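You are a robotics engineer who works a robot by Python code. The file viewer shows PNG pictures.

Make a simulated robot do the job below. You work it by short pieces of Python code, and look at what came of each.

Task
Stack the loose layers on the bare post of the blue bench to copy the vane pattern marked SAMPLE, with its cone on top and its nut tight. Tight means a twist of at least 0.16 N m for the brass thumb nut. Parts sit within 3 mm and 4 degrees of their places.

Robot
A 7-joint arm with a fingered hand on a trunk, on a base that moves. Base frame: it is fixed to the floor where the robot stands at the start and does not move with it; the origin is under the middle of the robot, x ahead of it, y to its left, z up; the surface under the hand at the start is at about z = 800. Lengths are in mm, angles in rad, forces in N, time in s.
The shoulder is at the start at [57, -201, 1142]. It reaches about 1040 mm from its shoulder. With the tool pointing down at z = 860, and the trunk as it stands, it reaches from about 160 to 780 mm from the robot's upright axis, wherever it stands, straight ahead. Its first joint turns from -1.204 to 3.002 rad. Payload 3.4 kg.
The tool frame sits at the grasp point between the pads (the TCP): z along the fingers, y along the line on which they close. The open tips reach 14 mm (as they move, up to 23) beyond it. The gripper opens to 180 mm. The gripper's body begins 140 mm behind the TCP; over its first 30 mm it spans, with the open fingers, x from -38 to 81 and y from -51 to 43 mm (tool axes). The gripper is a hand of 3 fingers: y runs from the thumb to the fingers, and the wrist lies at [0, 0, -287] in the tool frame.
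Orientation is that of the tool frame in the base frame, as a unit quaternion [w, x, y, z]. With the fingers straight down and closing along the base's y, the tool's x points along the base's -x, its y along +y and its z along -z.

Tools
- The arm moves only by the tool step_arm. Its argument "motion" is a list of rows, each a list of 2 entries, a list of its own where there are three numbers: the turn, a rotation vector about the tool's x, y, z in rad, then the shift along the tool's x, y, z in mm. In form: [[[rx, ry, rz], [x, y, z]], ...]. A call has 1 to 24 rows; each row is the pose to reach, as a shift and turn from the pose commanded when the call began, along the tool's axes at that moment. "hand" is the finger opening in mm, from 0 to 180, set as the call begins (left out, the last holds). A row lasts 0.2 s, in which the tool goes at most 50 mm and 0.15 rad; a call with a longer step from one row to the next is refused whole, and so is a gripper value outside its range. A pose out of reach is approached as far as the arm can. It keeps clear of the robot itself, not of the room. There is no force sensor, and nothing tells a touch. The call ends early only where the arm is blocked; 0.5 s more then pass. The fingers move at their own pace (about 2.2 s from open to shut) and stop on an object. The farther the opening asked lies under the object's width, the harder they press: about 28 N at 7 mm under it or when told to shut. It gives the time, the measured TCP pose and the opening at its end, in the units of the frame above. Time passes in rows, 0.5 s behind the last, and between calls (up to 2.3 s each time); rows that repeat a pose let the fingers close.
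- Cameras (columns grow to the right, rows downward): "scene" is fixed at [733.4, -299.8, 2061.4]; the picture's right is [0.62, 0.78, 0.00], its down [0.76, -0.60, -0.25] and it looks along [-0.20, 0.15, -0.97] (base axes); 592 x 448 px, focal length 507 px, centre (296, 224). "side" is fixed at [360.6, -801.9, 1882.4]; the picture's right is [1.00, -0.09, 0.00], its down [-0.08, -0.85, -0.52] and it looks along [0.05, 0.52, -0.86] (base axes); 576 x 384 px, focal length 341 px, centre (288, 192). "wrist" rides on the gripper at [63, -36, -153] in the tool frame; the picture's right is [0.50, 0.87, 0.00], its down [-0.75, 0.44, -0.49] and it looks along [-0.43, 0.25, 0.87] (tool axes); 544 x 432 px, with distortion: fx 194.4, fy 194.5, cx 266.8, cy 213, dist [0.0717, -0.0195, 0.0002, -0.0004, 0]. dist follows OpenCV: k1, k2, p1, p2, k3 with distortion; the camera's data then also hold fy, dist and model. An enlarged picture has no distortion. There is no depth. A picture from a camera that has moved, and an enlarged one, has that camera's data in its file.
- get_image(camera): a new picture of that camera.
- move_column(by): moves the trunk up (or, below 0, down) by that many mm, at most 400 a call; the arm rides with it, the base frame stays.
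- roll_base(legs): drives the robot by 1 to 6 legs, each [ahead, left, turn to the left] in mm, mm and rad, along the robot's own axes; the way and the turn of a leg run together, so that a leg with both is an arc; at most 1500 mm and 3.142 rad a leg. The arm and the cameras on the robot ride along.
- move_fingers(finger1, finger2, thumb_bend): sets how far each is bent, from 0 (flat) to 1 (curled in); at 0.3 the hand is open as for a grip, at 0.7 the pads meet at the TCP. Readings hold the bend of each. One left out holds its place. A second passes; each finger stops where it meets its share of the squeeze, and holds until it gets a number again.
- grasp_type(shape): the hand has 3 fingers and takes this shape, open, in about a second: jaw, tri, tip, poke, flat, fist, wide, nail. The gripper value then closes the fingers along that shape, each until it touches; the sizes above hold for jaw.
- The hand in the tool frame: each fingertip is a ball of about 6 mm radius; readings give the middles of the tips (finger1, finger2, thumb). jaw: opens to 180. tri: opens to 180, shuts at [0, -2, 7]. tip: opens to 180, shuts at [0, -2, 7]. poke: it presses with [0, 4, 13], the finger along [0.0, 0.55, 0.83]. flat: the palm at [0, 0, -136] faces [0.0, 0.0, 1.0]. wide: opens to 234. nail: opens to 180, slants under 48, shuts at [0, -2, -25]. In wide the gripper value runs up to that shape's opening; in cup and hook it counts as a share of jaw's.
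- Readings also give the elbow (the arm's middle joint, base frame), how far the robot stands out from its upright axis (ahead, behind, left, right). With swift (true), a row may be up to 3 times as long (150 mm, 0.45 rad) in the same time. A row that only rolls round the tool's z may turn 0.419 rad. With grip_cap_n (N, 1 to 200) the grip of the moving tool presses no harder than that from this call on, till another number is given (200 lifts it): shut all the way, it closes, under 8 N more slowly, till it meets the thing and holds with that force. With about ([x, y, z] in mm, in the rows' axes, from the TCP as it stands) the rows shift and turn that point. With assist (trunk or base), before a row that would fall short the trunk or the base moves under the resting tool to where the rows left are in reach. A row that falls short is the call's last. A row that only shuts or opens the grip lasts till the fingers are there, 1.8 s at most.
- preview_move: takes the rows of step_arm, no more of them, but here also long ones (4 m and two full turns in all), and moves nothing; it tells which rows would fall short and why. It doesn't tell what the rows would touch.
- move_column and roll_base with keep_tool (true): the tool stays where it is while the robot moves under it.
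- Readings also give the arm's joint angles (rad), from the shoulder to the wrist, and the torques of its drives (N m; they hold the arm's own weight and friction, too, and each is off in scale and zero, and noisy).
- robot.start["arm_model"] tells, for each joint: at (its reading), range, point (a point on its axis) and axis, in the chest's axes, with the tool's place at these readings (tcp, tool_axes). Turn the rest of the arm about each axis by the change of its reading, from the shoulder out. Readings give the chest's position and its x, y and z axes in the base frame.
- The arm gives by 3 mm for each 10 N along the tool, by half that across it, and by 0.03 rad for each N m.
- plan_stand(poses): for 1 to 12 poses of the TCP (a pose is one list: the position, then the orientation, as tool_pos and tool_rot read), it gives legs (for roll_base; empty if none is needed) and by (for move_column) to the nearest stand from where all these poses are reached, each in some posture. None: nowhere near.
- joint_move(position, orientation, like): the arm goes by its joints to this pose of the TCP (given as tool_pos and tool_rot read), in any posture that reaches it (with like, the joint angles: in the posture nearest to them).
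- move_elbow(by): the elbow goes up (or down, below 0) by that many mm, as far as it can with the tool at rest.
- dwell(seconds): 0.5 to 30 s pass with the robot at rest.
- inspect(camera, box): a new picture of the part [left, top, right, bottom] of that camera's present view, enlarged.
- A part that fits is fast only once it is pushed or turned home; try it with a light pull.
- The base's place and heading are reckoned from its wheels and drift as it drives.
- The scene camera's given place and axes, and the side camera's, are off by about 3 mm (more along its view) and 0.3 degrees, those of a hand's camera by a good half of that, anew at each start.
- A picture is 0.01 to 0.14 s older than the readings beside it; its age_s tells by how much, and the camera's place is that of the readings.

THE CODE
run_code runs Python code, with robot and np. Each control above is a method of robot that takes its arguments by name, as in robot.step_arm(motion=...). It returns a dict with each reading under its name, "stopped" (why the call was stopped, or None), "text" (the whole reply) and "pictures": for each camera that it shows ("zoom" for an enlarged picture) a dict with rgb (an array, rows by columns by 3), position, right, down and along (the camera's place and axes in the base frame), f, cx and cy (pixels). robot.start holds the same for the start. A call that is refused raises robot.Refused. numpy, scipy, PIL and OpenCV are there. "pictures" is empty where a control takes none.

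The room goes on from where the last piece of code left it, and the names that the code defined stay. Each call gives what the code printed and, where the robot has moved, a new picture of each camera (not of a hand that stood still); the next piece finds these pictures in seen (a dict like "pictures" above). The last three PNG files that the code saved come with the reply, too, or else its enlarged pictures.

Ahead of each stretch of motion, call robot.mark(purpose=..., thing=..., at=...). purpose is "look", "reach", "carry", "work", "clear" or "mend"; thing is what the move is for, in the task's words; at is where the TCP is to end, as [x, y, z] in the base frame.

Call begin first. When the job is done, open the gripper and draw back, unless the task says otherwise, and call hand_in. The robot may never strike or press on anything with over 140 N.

Request:
begin()

```text
The code runs in /workdir/runs/start0.
t: 0.0
tool_pos: [525.3, 108.3, 1223.8]
tool_rot: [-0.001, 0.0, 1.0, 0.001]
width: 180.0
shape: jaw
bend: [0.3, 0.3, 0.3]
fingertips: [[83.4, 47.9, 6.9], [-82.7, 48.2, 7.6], [0.3, -97.0, 7.4]]
joint angles: [2.234, 0.051, -1.251, 1.29, 2.04, -2.009, -0.138]
joint torques: [21.54, 4.78, 7.96, -2.08, -0.88, -0.09, -0.03]
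elbow: [380.4, -191.3, 1350.7]
trunk travel left (down, up): [-250.0, 292.0]
robot x, y, heading: [-2.5, -1.5, -0.001]
stands out: [617.0, 255.0, 238.0, 272.0]
chest position: [42.3, -2.4, 1143.0]
chest axes: [[0.9919, 0.0002, -0.1273], [0.0, 1.0, 0.0016], [0.1273, -0.0016, 0.9919]]
at 0 s; pictures: scene, wrist, side
```

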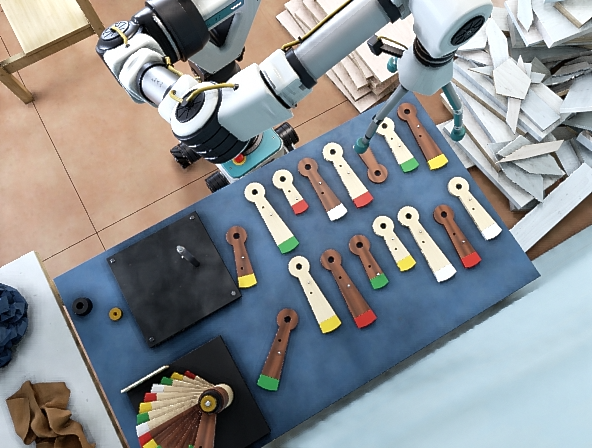

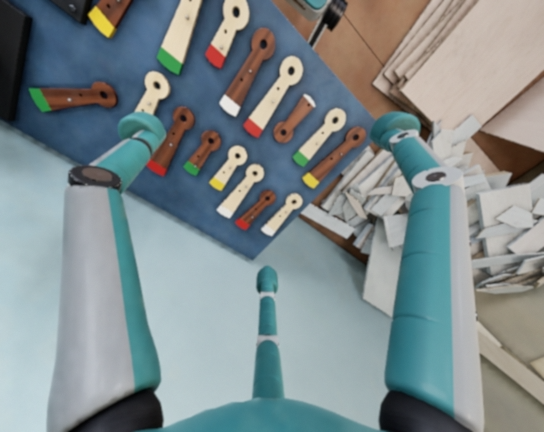

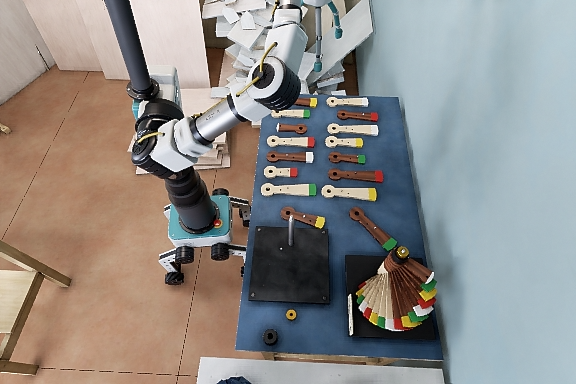

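```python
import numpy as np, cv2
from PIL import Image
print(robot.start.keys())
print(robot.start['arm_model'])
for k,v in robot.start['pictures'].items():
    print(k, {a:(b if a!='rgb' else b.shape) for a,b in v.items()})
r=robot.inspect(camera='side', box=[340,230,450,345])
print({a:(b if a!='rgb' else b.shape) for a,b in r['pictures']['zoom'].items()})
r2=robot.inspect(camera='scene', box=[110,330,270,448])
r3=robot.inspect(camera='scene', box=[60,200,260,360])
print(r['text'])
```

```text
dict_keys(['stopped', 'text', 't', 'tool_pos', 'tool_rot', 'width', 'shape', 'bend', 'fingertips', 'joint angles', 'joint torques', 'elbow', 'trunk travel left (down, up)', 'robot x, y, heading', 'stands out', 'chest position', 'chest axes', 'pictures', 'arm_model'])
{'at': [2.23472, 0.04992, -1.2521, 1.28893, 2.03959, -2.0094, -0.13718], 'range': [[-1.15192, 2.96706], [-0.40143, 2.56563], [-2.56563, 2.56563], [0.03491, 2.51327], [-2.86234, 2.86234], [-2.00713, 2.00713], [-3.00197, 3.00197]], 'point': [[15.6, -124.2, 0.4], [15.6, -199.1, 0.5], [106.1, -204.8, 71.9], [312.3, -187.6, 247.3], [345.6, -95.5, 313.4], [427.1, 112.3, 427.1], [434.3, 112.1, 372.5]], 'axis': [[-0.0002, -1.0, 0.0016], [0.6192, -0.0014, -0.7853], [0.7843, -0.0491, 0.6185], [-0.6003, -0.3117, 0.7365], [0.0677, 0.8978, 0.4351], [0.9821, -0.1367, 0.1293], [0.1302, -0.0023, -0.9915]], 'slides': [False, False, False, False, False, False, False], 'tcp': [464.5, 111.6, 142.3], 'tool_axes': [[-0.9915, 0.0, -0.1302], [0.0003, 1.0, -0.0023], [0.1302, -0.0023, -0.9915]]}
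scene {'position': array([ 733.4, -299.8, 2061.4]), 'right': array([0.6196, 0.7849, 0.    ]), 'down': array([ 0.7603, -0.6002, -0.2484]), 'along': array([-0.195 ,  0.1539, -0.9687]), 'f': 507.3, 'cx': 296.0, 'cy': 224.0, 'age_s': 0.019, 'rgb': (448, 592, 3)}
wrist {'position': array([ 462.2,   71.4, 1377.5]), 'right': array([-5.012e-01,  8.653e-01,  6.000e-04]), 'down': array([0.7534, 0.436 , 0.4922]), 'along': array([ 0.4256,  0.2472, -0.8705]), 'f': 194.4, 'cx': 266.8, 'cy': 213.0, 'fy': 194.5, 'dist': array([ 0.0717, -0.0195,  0.0002, -0.0004,  0.    ]), 'model': 'radial', 'age_s': 0.022, 'rgb': (432, 544, 3)}
side {'position': array([ 360.6, -801.9, 1882.4]), 'right': array([ 0.9956, -0.094 ,  0.    ]), 'down': array([-0.0804, -0.8513, -0.5185]), 'along': array([ 0.0487,  0.5162, -0.8551]), 'f': 341.1, 'cx': 288.0, 'cy': 192.0, 'age_s': 0.042, 'rgb': (384, 576, 3)}
{'position': array([ 360.6, -801.9, 1882.4]), 'right': array([ 0.9956, -0.094 ,  0.    ]), 'down': array([-0.0804, -0.8513, -0.5185]), 'along': array([ 0.0487,  0.5162, -0.8551]), 'f': 1139.1, 'cx': -69.3, 'cy': -126.9, 'age_s': 0.042, 'rgb': (384, 576, 3)}
3.34 times; it has an f, cx and cy of its own
at 0 s; pictures: 002_zoom.png, 003_zoom.png, 004_zoom.png
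```

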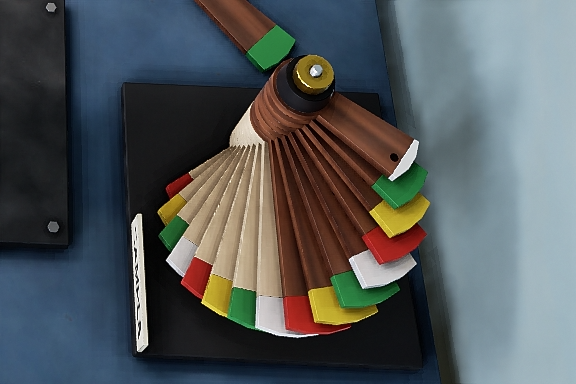

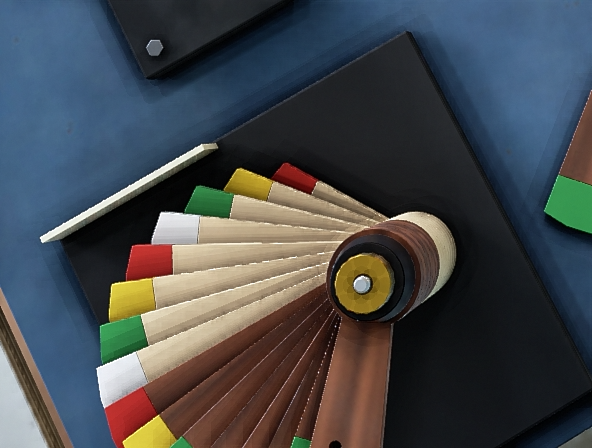

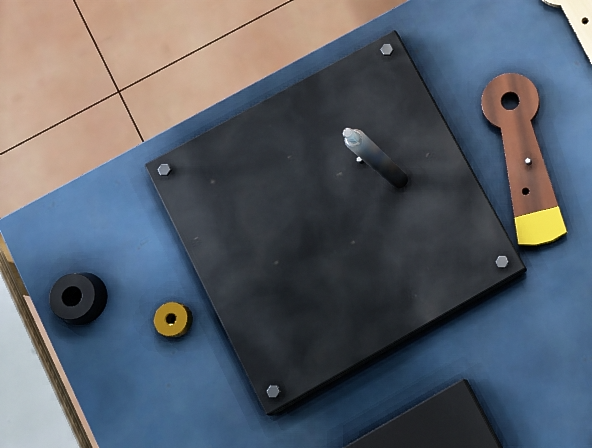

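```python
Z={}
def zoom(cam,box,name=None):
    r=robot.inspect(camera=cam, box=box)
    p=r['pictures']['zoom']
    if name: Z[name]=p
    return p
a=zoom('scene',[215,140,365,260],'s1')
b=zoom('scene',[325,95,475,215],'s2')
c=zoom('scene',[250,230,400,350],'s3')
print(a['f'],b['f'],c['f'])
```

```text
1893.7 1893.7 1893.7
at 0 s; pictures: 005_zoom.png, 006_zoom.png, 007_zoom.png
```

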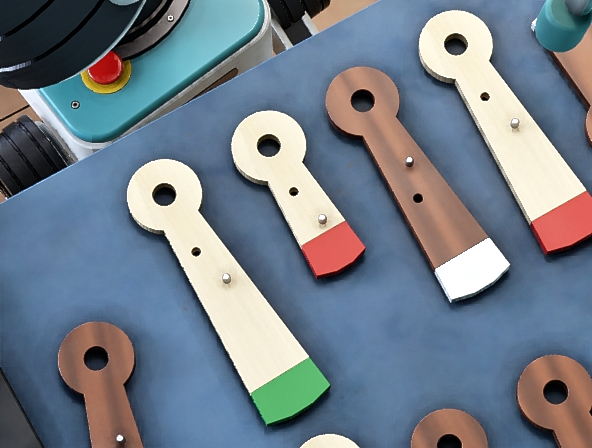

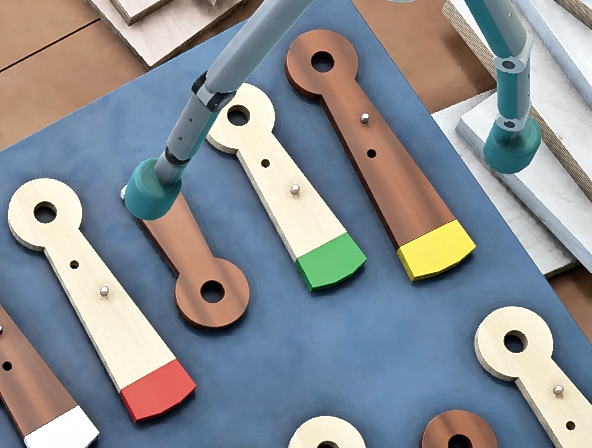

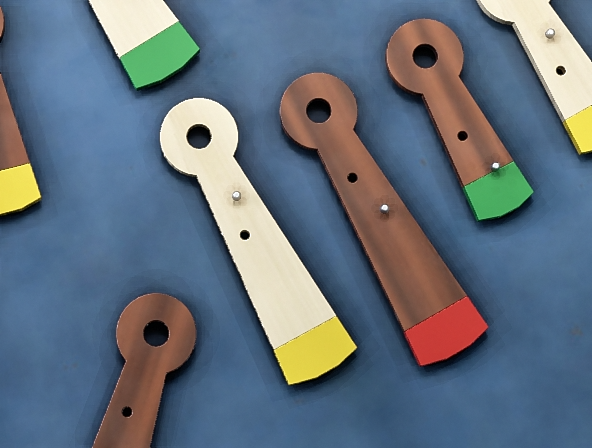

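```python
a=zoom('scene',[365,165,515,290],'s4')
b=zoom('side',[255,88,395,180],'d1')
c=zoom('side',[250,160,400,260],'d2')
```

```text
at 0 s; pictures: 008_zoom.png, 009_zoom.png, 010_zoom.png
```

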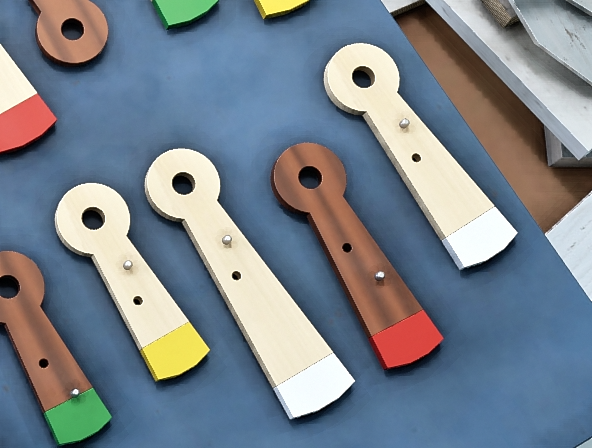

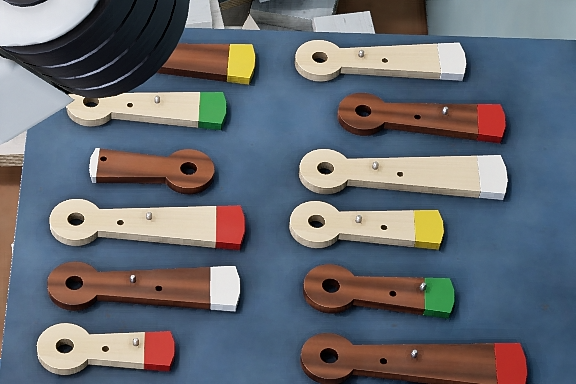

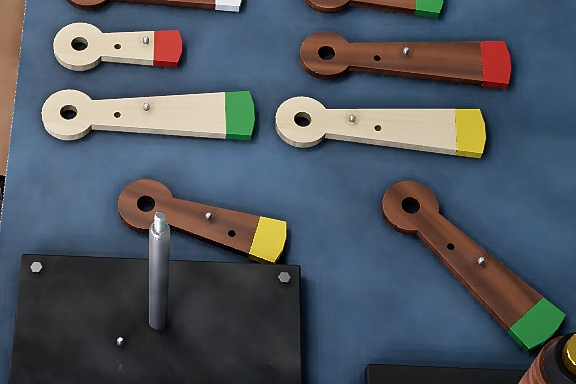

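```python
def mosaic(cam, box, S=6):
    base=robot.start['pictures'][cam]
    H,W=base['rgb'].shape[:2]
    bw,bh=W/S,H/S
    l,t,r,b=box
    out=np.zeros((int((b-t)*S),int((r-l)*S),3),np.uint8)
    F=base['f']*S; CX=(base['cx']-l)*S; CY=(base['cy']-t)*S
    ys=np.arange(t,b,int(bh)-4); xs=np.arange(l,r,int(bw)-4)
    for y in ys:
        for x in xs:
            x0=min(x,W-int(bw)); y0=min(y,H-int(bh))
            p=robot.inspect(camera=cam,box=[int(x0),int(y0),int(x0+int(bw)),int(y0+int(bh))])['pictures']['zoom']
            s=F/p['f']
            M=np.array([[s,0,CX-s*p['cx']],[0,s,CY-s*p['cy']]])
            w=cv2.warpAffine(p['rgb'],M,(out.shape[1],out.shape[0]),flags=cv2.INTER_CUBIC)
            m=cv2.warpAffine(np.ones(p['rgb'].shape[:2],np.uint8)*255,M,(out.shape[1],out.shape[0]))
            m=cv2.erode(m,np.ones((7,7),np.uint8))==255
            out[m]=w[m]
    d={k:base[k] for k in ('position','right','down','along')}
    d.update(rgb=out,f=F,cx=CX,cy=CY)
    return d
import time
t0=time.time()
MS=mosaic('scene',[50,90,545,448])
MD=mosaic('side',[230,85,450,365])
print(time.time()-t0)
import pickle
pickle.dump((MS,MD),open('mos0.pkl','wb'))
Image.fromarray(MS['rgb']).save('MS.png'); Image.fromarray(MD['rgb']).save('MD.png')
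print(MS['rgb'].shape,MD['rgb'].shape)
for k in (MS,MD): print({a:b for a,b in k.items() if a!='rgb'})
```

```text
26.396390438079834
(2148, 2970, 3) (1680, 1320, 3)
{'position': array([ 733.4, -299.8, 2061.4]), 'right': array([0.6196, 0.7849, 0.    ]), 'down': array([ 0.7603, -0.6002, -0.2484]), 'along': array([-0.195 ,  0.1539, -0.9687]), 'f': 3043.8, 'cx': 1476.0, 'cy': 804.0}
{'position': array([ 360.6, -801.9, 1882.4]), 'right': array([ 0.9956, -0.094 ,  0.    ]), 'down': array([-0.0804, -0.8513, -0.5185]), 'along': array([ 0.0487,  0.5162, -0.8551]), 'f': 2046.6000000000001, 'cx': 348.0, 'cy': 642.0}
at 0 s; pictures: MD.png
```

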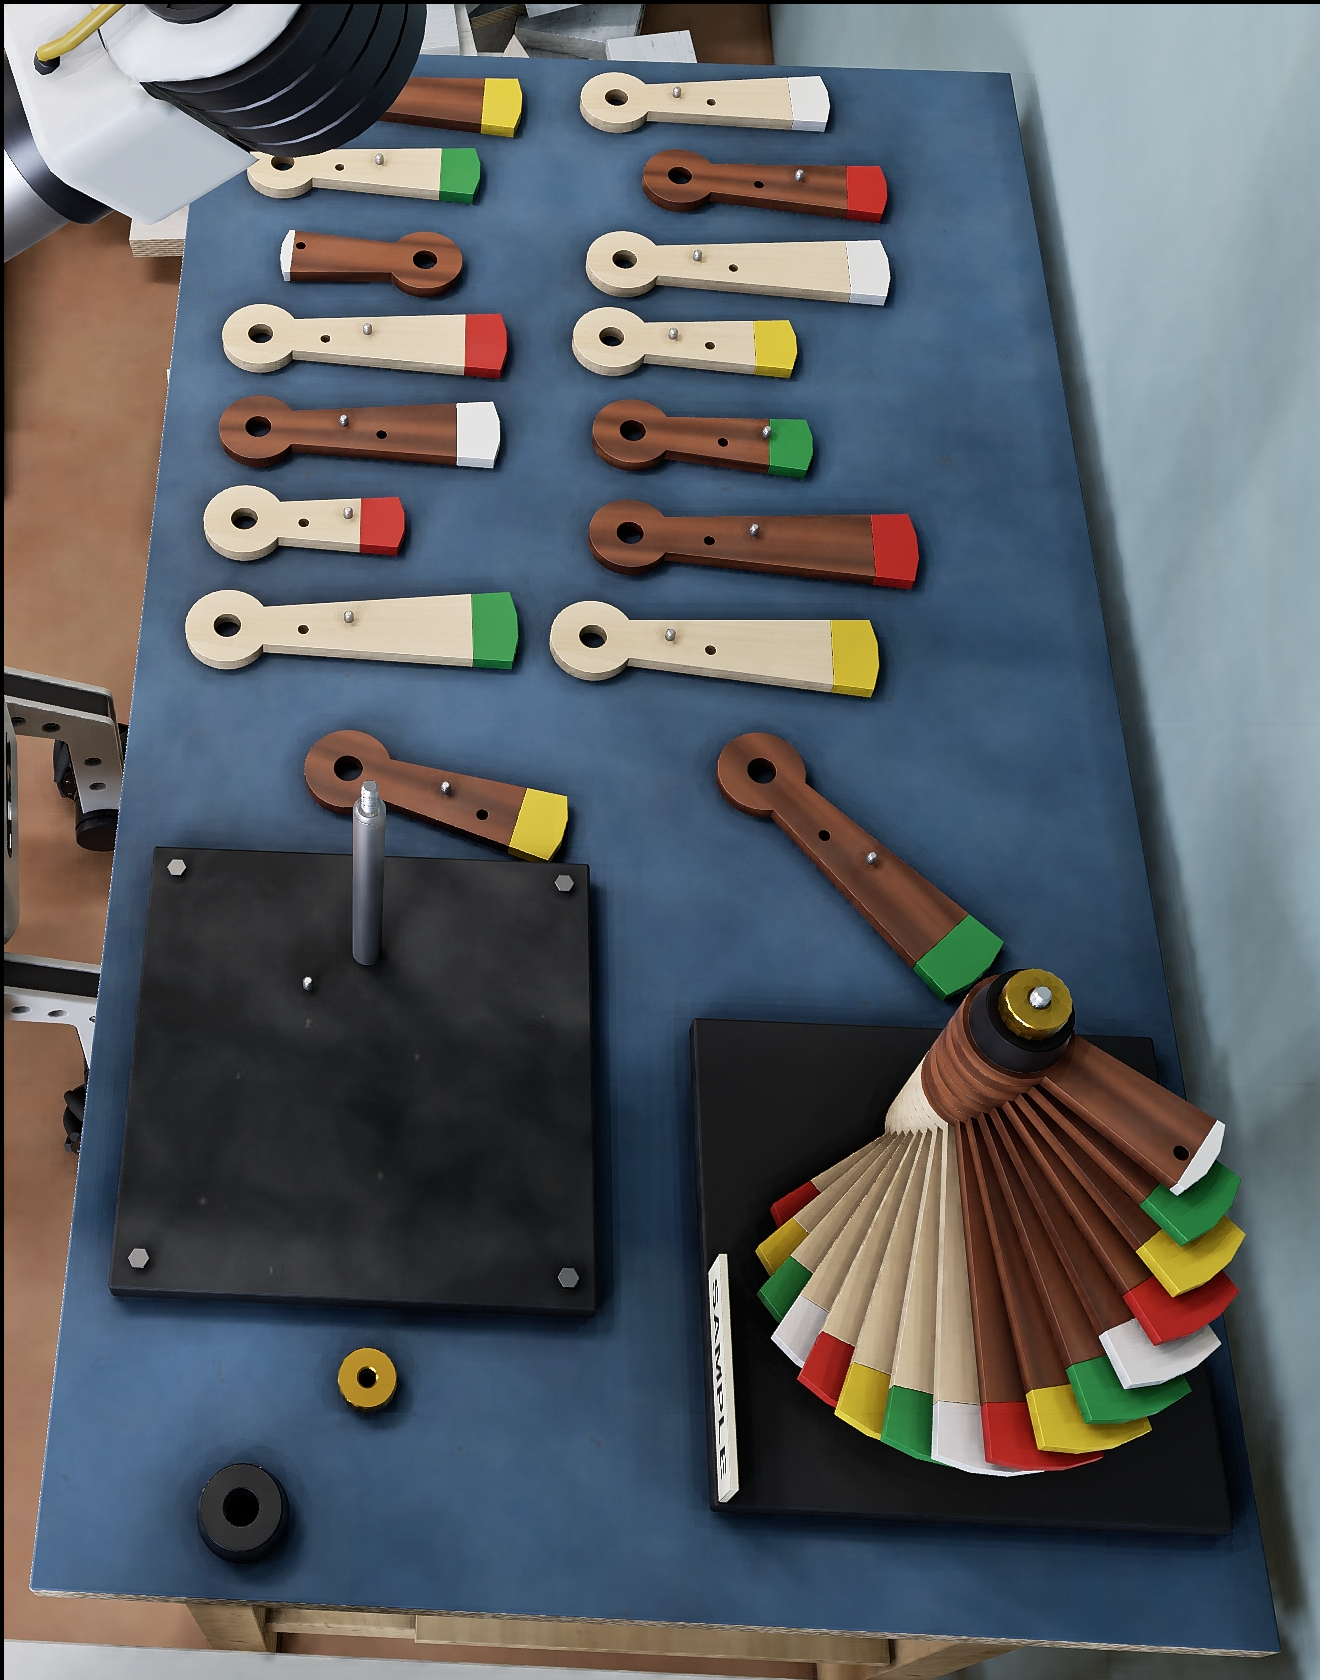

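View /workdir/runs/start0/MS.png

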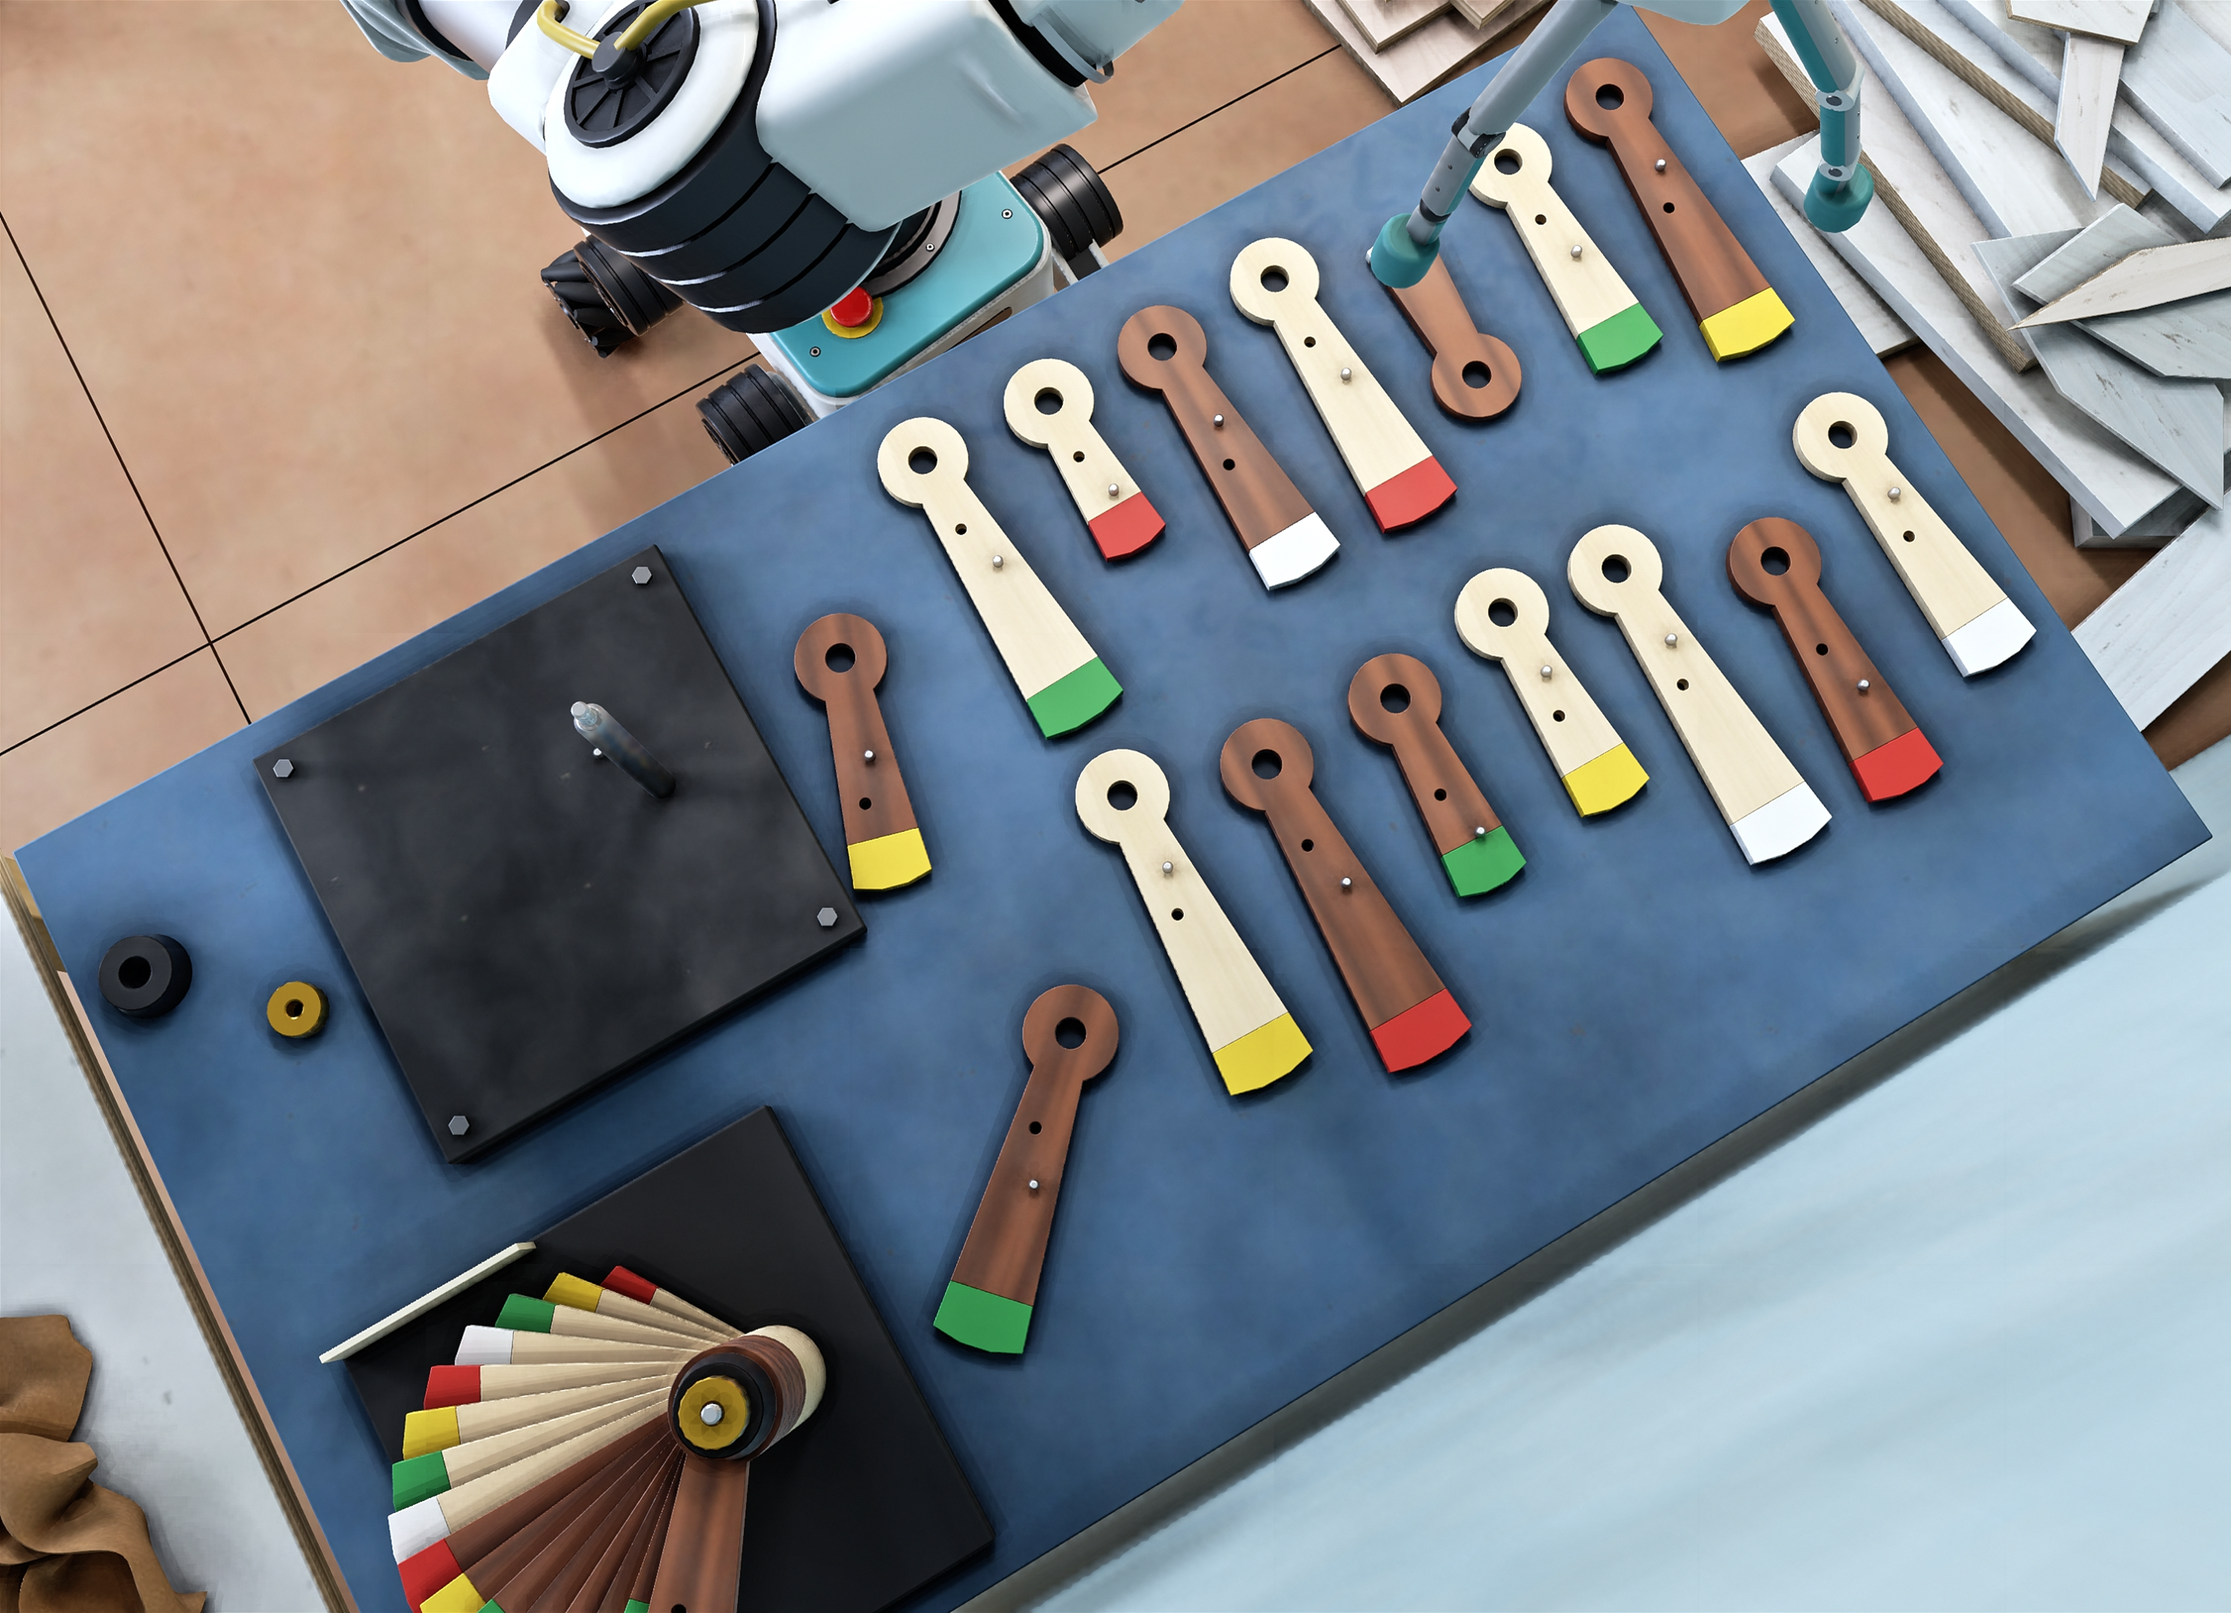

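```python
from scipy.optimize import least_squares
from scipy.spatial.transform import Rotation as Rot
from scipy import ndimage as ndi
np.set_printoptions(precision=2,suppress=True,linewidth=160)
k=2970/2268
raw={ # hub, hole, pin in MS(display) ; hub,hole,pin in MD
'A':[(1636,97),(1696,211),(1688,166),None,None,None],
'B':[(1533,164),(1566,223),(1603,256),None,(339,167),(379,158)],
'C':[(1500,381),None,None,(425,259),(300,245),None],
'D':[(1296,283),(1331,348),(1368,379),(261,333),(325,338),(367,327)],
'E':[(1181,352),(1249,472),(1239,426),(258,426),(381,434),(344,419)],
'F':[(1066,407),(1097,464),(1132,497),(245,518),(303,522),(348,511)],
'G':[(938,467),(977,538),(1014,569),(227,625),(303,629),(349,615)],
'H':[(854,668),(879,817),(883,767),(348,768),(482,814),(445,786)],
'I':[(1872,442),(1940,545),(1925,500),(616,97),(711,102),(677,91)],
'J':[(1804,570),(1852,660),(1894,695),(680,175),(758,184),(799,174)],
'K':[(1643,578),(1710,696),(1699,649),(625,259),(733,268),(697,254)],
'L':[(1528,622),(1584,728),(1572,681),(612,336),(710,345),(673,332)],
'M':[(1418,709),(1464,808),(1505,845),(632,430),(723,442),(766,431)],
'N':[(1288,776),(1329,859),(1369,896),(630,532),(709,540),(754,528)],
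'O':[(1141,808),(1197,929),(1187,881),(593,636),(710,650),(670,633)],
'P':[(1088,1050),(1052,1146),(1051,1204),(762,770),(824,835),(872,856)]}
def Rm(c): return np.array([c['right'],c['down'],c['along']],float)
def ray(c,uv):
    d=Rm(c).T@np.array([(uv[0]-c['cx'])/c['f'],(uv[1]-c['cy'])/c['f'],1.]); return d/np.linalg.norm(d)
def proj(c,P):
    q=(np.asarray(P,float)-c['position'])@Rm(c).T
    return np.stack([c['cx']+c['f']*q[...,0]/q[...,2],c['cy']+c['f']*q[...,1]/q[...,2]],-1)
def onz(c,uv,z):
    d=ray(c,uv); return c['position']+d*(z-c['position'][2])/d[2]
def tri(obs):
    A=np.zeros((3,3));b=np.zeros(3)
    for c,uv in obs:
        d=ray(c,uv);M=np.eye(3)-np.outer(d,d);A+=M;b+=M@c['position']
    P=np.linalg.solve(A,b)
    return P,[np.linalg.norm(np.cross(P-c['position'],ray(c,uv))) for c,uv in obs]
for n,v in raw.items():
    s=n
    for i in range(3):
        if v[i] and v[i+3]:
            P,e=tri([(MS,np.array(v[i])*k),(MD,v[i+3])]); s+=f' {P} {e[0]:.1f}'
    print(s)
for n,a,b in [('posttop',(589,719),(370,787)),('pin0',(606,765),(307,981)),('b1',(652,584),(176,867)),('b2',(841,931),(564,883)),('b3',(466,1143),(568,1277)),('b4',(288,781),(138,1257)),('nut',(299,1025),(367,1377)),('cone',(137,989),(240,1505)),('sampletop',(722,1438),(1041,995)),('corner',(15,866),(30,1588)),('corner2',(2248,851),(1010,73))]:
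    P,e=tri([(MS,np.array(a)*k),(MD,b)]); print(n,P,e[0])
def crop(c,uv,h=60,s=4):
    u,v=int(uv[0]),int(uv[1])
    im=c['rgb'][max(v-h,0):v+h,max(u-h,0):u+h]
    return cv2.resize(im,None,fx=s,fy=s,interpolation=cv2.INTER_CUBIC)
im=np.vstack([np.hstack([crop(MS,(620*k,760*k),110,3),crop(MD,(350,880),110,3)]),np.hstack([crop(MD,(300,1450),110,3),crop(MD,(1020,1040),110,3)])])
Image.fromarray(im).save('c.png')
```

```text
A
B [453.42 247.98 802.05] 0.3 [482.83 249.84 805.99] 0.7
C [504.56 152.82 805.2 ] 0.2
D [385.9   99.27 803.78] 0.5 [429.11  89.72 804.64] 0.0 [457.89  92.86 809.2 ] 0.1
E [378.17  20.12 804.74] 0.6 [458.32   5.33 805.23] 0.2 [434.75  16.91 809.45] 0.6
F [364.26 -52.71 805.64] 1.1 [401.42 -59.48 805.26] 0.4 [430.39 -57.07 810.27] 0.6
G [ 347.66 -131.75  805.5 ] 1.1 [ 394.5  -139.72  806.15] 0.8 [ 423.22 -135.25  811.28] 1.0
H [ 412.62 -239.07  807.49] 1.2 [ 487.89 -277.87  809.43] 0.8 [ 468.1  -259.79  813.74] 0.8
I [662.84 295.99 804.1 ] 1.0 [731.42 284.44 804.06] 1.0 [707.08 293.9  808.17] 0.8
J [695.13 213.66 805.57] 0.7 [749.55 200.14 804.85] 1.2 [778.66 202.85 809.41] 0.9
K [642.94 139.7  805.15] 0.4 [716.32 124.17 805.24] 0.8 [692.71 135.97 808.89] 0.8
L [622.57  72.19 805.79] 0.1 [687.05  56.94 807.08] 0.5 [663.26  68.2  809.97] 0.3
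M [622.65  -8.03 806.52] 0.0 [680.27 -23.84 807.05] 0.3 [709.35 -19.97 809.93] 0.6
N [607.56 -88.35 807.48] 0.2 [656.45 -99.71 808.08] 0.1 [685.41 -96.18 812.31] 0.2
O [ 571.86 -162.64  807.67] 0.5 [ 641.86 -179.68  807.9 ] 0.2 [ 618.61 -168.13  812.5 ] 0.1
P [ 656.33 -265.41  810.31] 0.4 [ 683.65 -310.78  810.57] 0.3 [ 706.63 -329.07  816.07] 0.2
posttop [ 411.12 -359.37 1017.26] 1.9660331961263995
pin0 [ 377.01 -377.14  824.22] 1.1657291090723496
b1 [ 308.28 -299.03  819.05] 1.5099484067669802
b2 [ 526.96 -330.81  820.94] 1.0565319312305657
b3 [ 495.55 -549.11  824.72] 1.491480151604636
b4 [ 277.66 -517.55  821.96] 1.8237580351933036
nut [ 388.89 -586.09  815.67] 1.843366729675415
cone [ 322.07 -640.99  823.32] 1.5996925311516677
sampletop [ 700.58 -493.06 1018.57] 0.23990437654556523
corner [ 216.88 -664.61  798.86] 2.4191485717180137
corner2 [962.87 301.33 795.58] 1.7898248538202077
at 0 s; pictures: c.png
```

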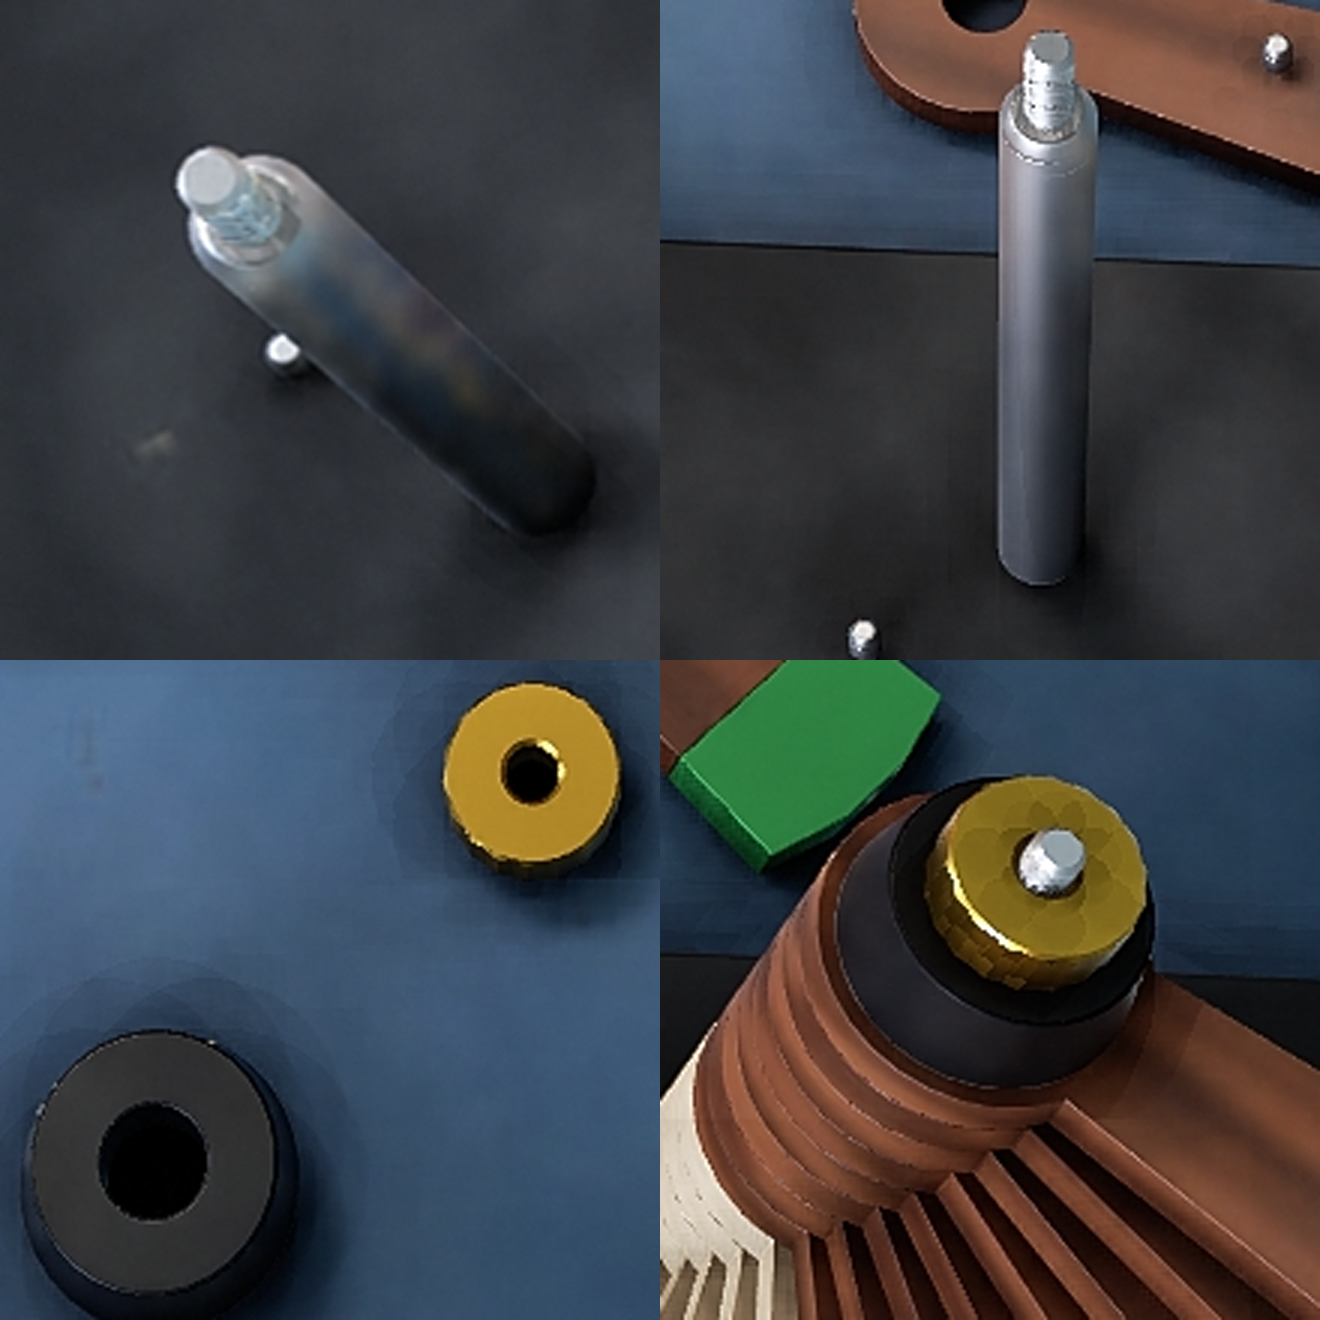

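```python
a=zoom('wrist',[150,20,330,163],'w1')
print({a_:b for a_,b in a.items() if a_!='rgb'})
b=zoom('side',[250,0,370,110],'hand1')
c=zoom('scene',[340,0,500,165],'hand2')
```

```text
{'position': array([ 462.2,   71.4, 1377.5]), 'right': array([-0.5 ,  0.87,  0.  ]), 'down': array([0.75, 0.44, 0.49]), 'along': array([ 0.43,  0.25, -0.87]), 'f': 599.8, 'cx': 350.9, 'cy': 576.4, 'age_s': 0.022}
at 0 s; pictures: 062_zoom.png, 063_zoom.png, 064_zoom.png
```

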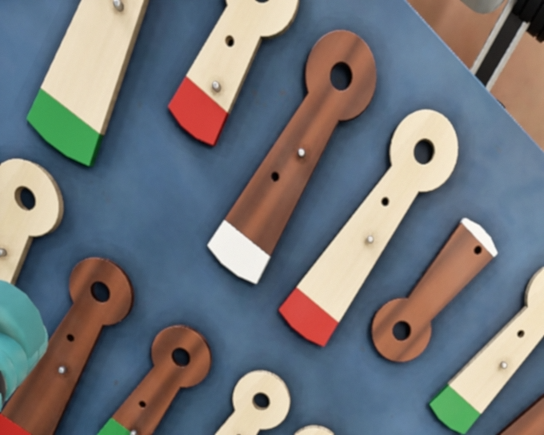

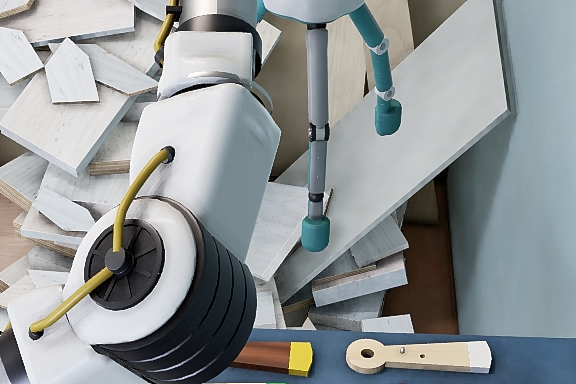

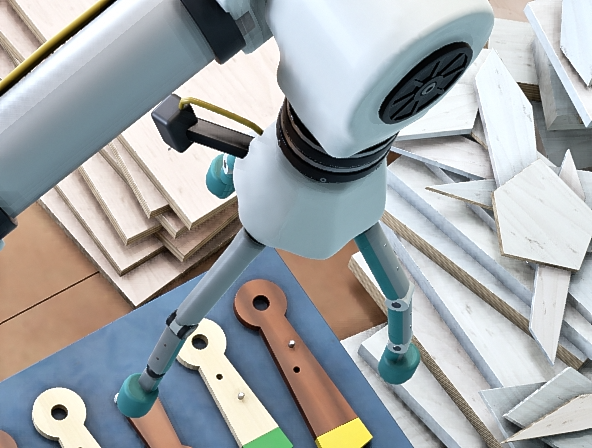

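```python
def q2R(q): return Rot.from_quat([q[1],q[2],q[3],q[0]]).as_matrix()
def R2q(R):
    q=Rot.from_matrix(R).as_quat(); return [float(q[3]),float(q[0]),float(q[1]),float(q[2])]
st=robot.start
Rt=q2R(st['tool_rot']); pt=np.array(st['tool_pos'])
tips=[pt+Rt@np.array(t) for t in st['fingertips']]
print(tips)
ims=[]
for cam,hw in (('scene',22),('side',18),('wrist',38)):
    row=[]
    for T in tips:
        uv=proj(st['pictures'][cam],T)
        H,W=st['pictures'][cam]['rgb'].shape[:2]
        box=[max(0,int(uv[0]-hw)),max(0,int(uv[1]-hw)),int(uv[0]+hw),int(uv[1]+hw)]
        p=zoom(cam,box)
        im=p['rgb'].copy(); u=proj(p,T); d=(T-p['position'])@p['along']
        cv2.circle(im,(int(u[0]),int(u[1])),int(6*p['f']/d),(255,0,0),1)
        u2=proj(p,T+[0,0,20]); cv2.line(im,(int(u[0]),int(u[1])),(int(u2[0]),int(u2[1])),(255,255,0),1)
        row.append(cv2.resize(im[:, (W-H)//2:(W-H)//2+H],(440,440)))
        print(cam,p['f'])
    ims.append(np.hstack(row))
Image.fromarray(np.vstack(ims)).save('c.png')
```

```text
[array([ 441.89,  156.21, 1217.16]), array([ 607.98,  156.52, 1216.13]), array([ 524.99,   11.31, 1216.21])]
scene 5164.7
scene 5164.7
scene 5164.7
side 3638.8
side 3638.8
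side 3638.8
wrist 1140.2
wrist 1135.4
wrist 1141.4
at 0 s; pictures: c.png
```

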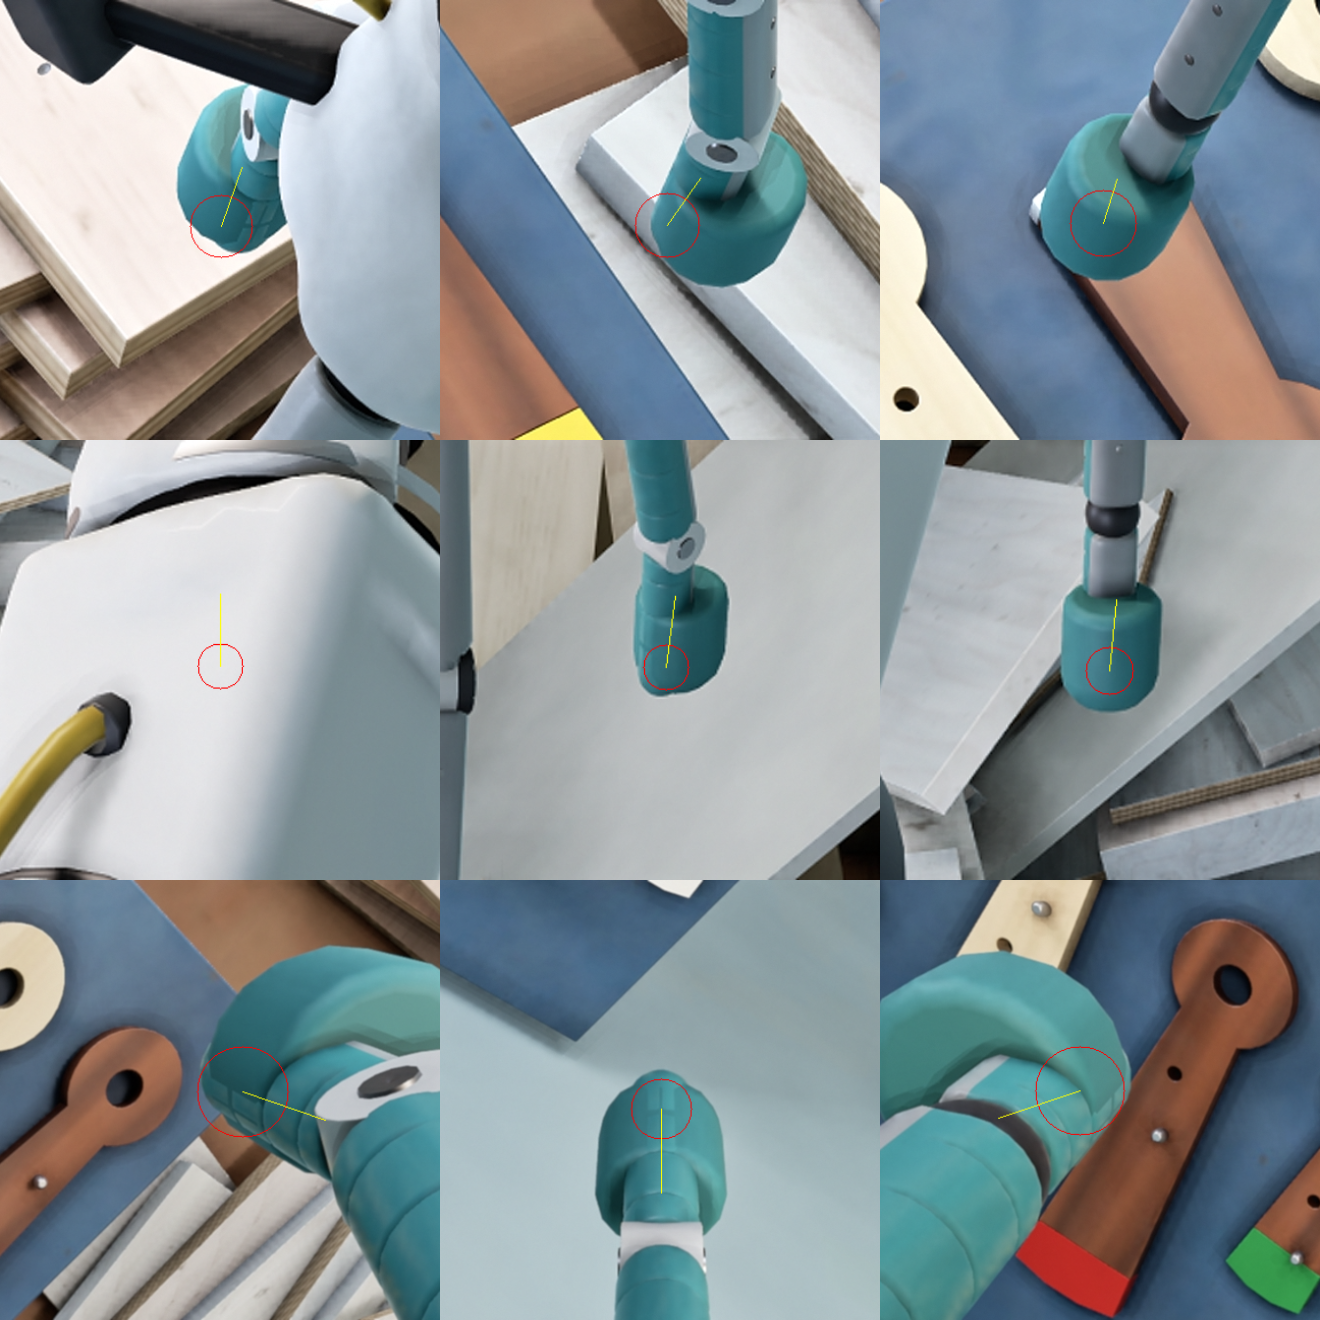

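```python
def wmosaic(box,F=1166.):
    # undistorted mosaic of the wrist camera; box in pixels of the plain picture
    l,t,r,b=box; tiles=[]
    for y in range(t,b,56):
        for x in range(l,r,72):
            x0=min(x,544-88); y0=min(y,432-70)
            tiles.append(robot.inspect(camera='wrist',box=[x0,y0,x0+88,y0+70])['pictures']['zoom'])
    return merge(tiles,F)
def merge(tiles,F):
    lo=np.min([[-p['cx']/p['f'],-p['cy']/p['f']] for p in tiles],0)
    hi=np.max([[(p['rgb'].shape[1]-p['cx'])/p['f'],(p['rgb'].shape[0]-p['cy'])/p['f']] for p in tiles],0)
    CX,CY=np.ceil(-lo*F); W,H=np.ceil((hi-lo)*F).astype(int)
    out=np.zeros((H,W,3),np.uint8)
    for p in tiles:
        s=F/p['f']
        # pixel centres: u+0.5 is the continuous coordinate
        M=np.array([[s,0,CX-s*p['cx']+0.5*(s-1)],[0,s,CY-s*p['cy']+0.5*(s-1)]])
        w=cv2.warpAffine(p['rgb'],M,(W,H),flags=cv2.INTER_CUBIC)
        m=cv2.warpAffine(np.ones(p['rgb'].shape[:2],np.uint8)*255,M,(W,H))
        m=cv2.erode(m,np.ones((5,5),np.uint8))==255
        out[m]=w[m]
    d={k:tiles[0][k] for k in ('position','right','down','along')}
    d.update(rgb=out,f=F,cx=CX,cy=CY); return d
MW0=wmosaic([10,0,370,250])
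Image.fromarray(MW0['rgb']).save('MW.png'); print(MW0['rgb'].shape)
r=robot.dwell.__doc__
print(r, [a for a in dir(robot) if not a.startswith('_')])
```

```text
(1708, 2165, 3)
None ['Refused', 'start']
at 0 s; pictures: none, as the robot has not moved
```

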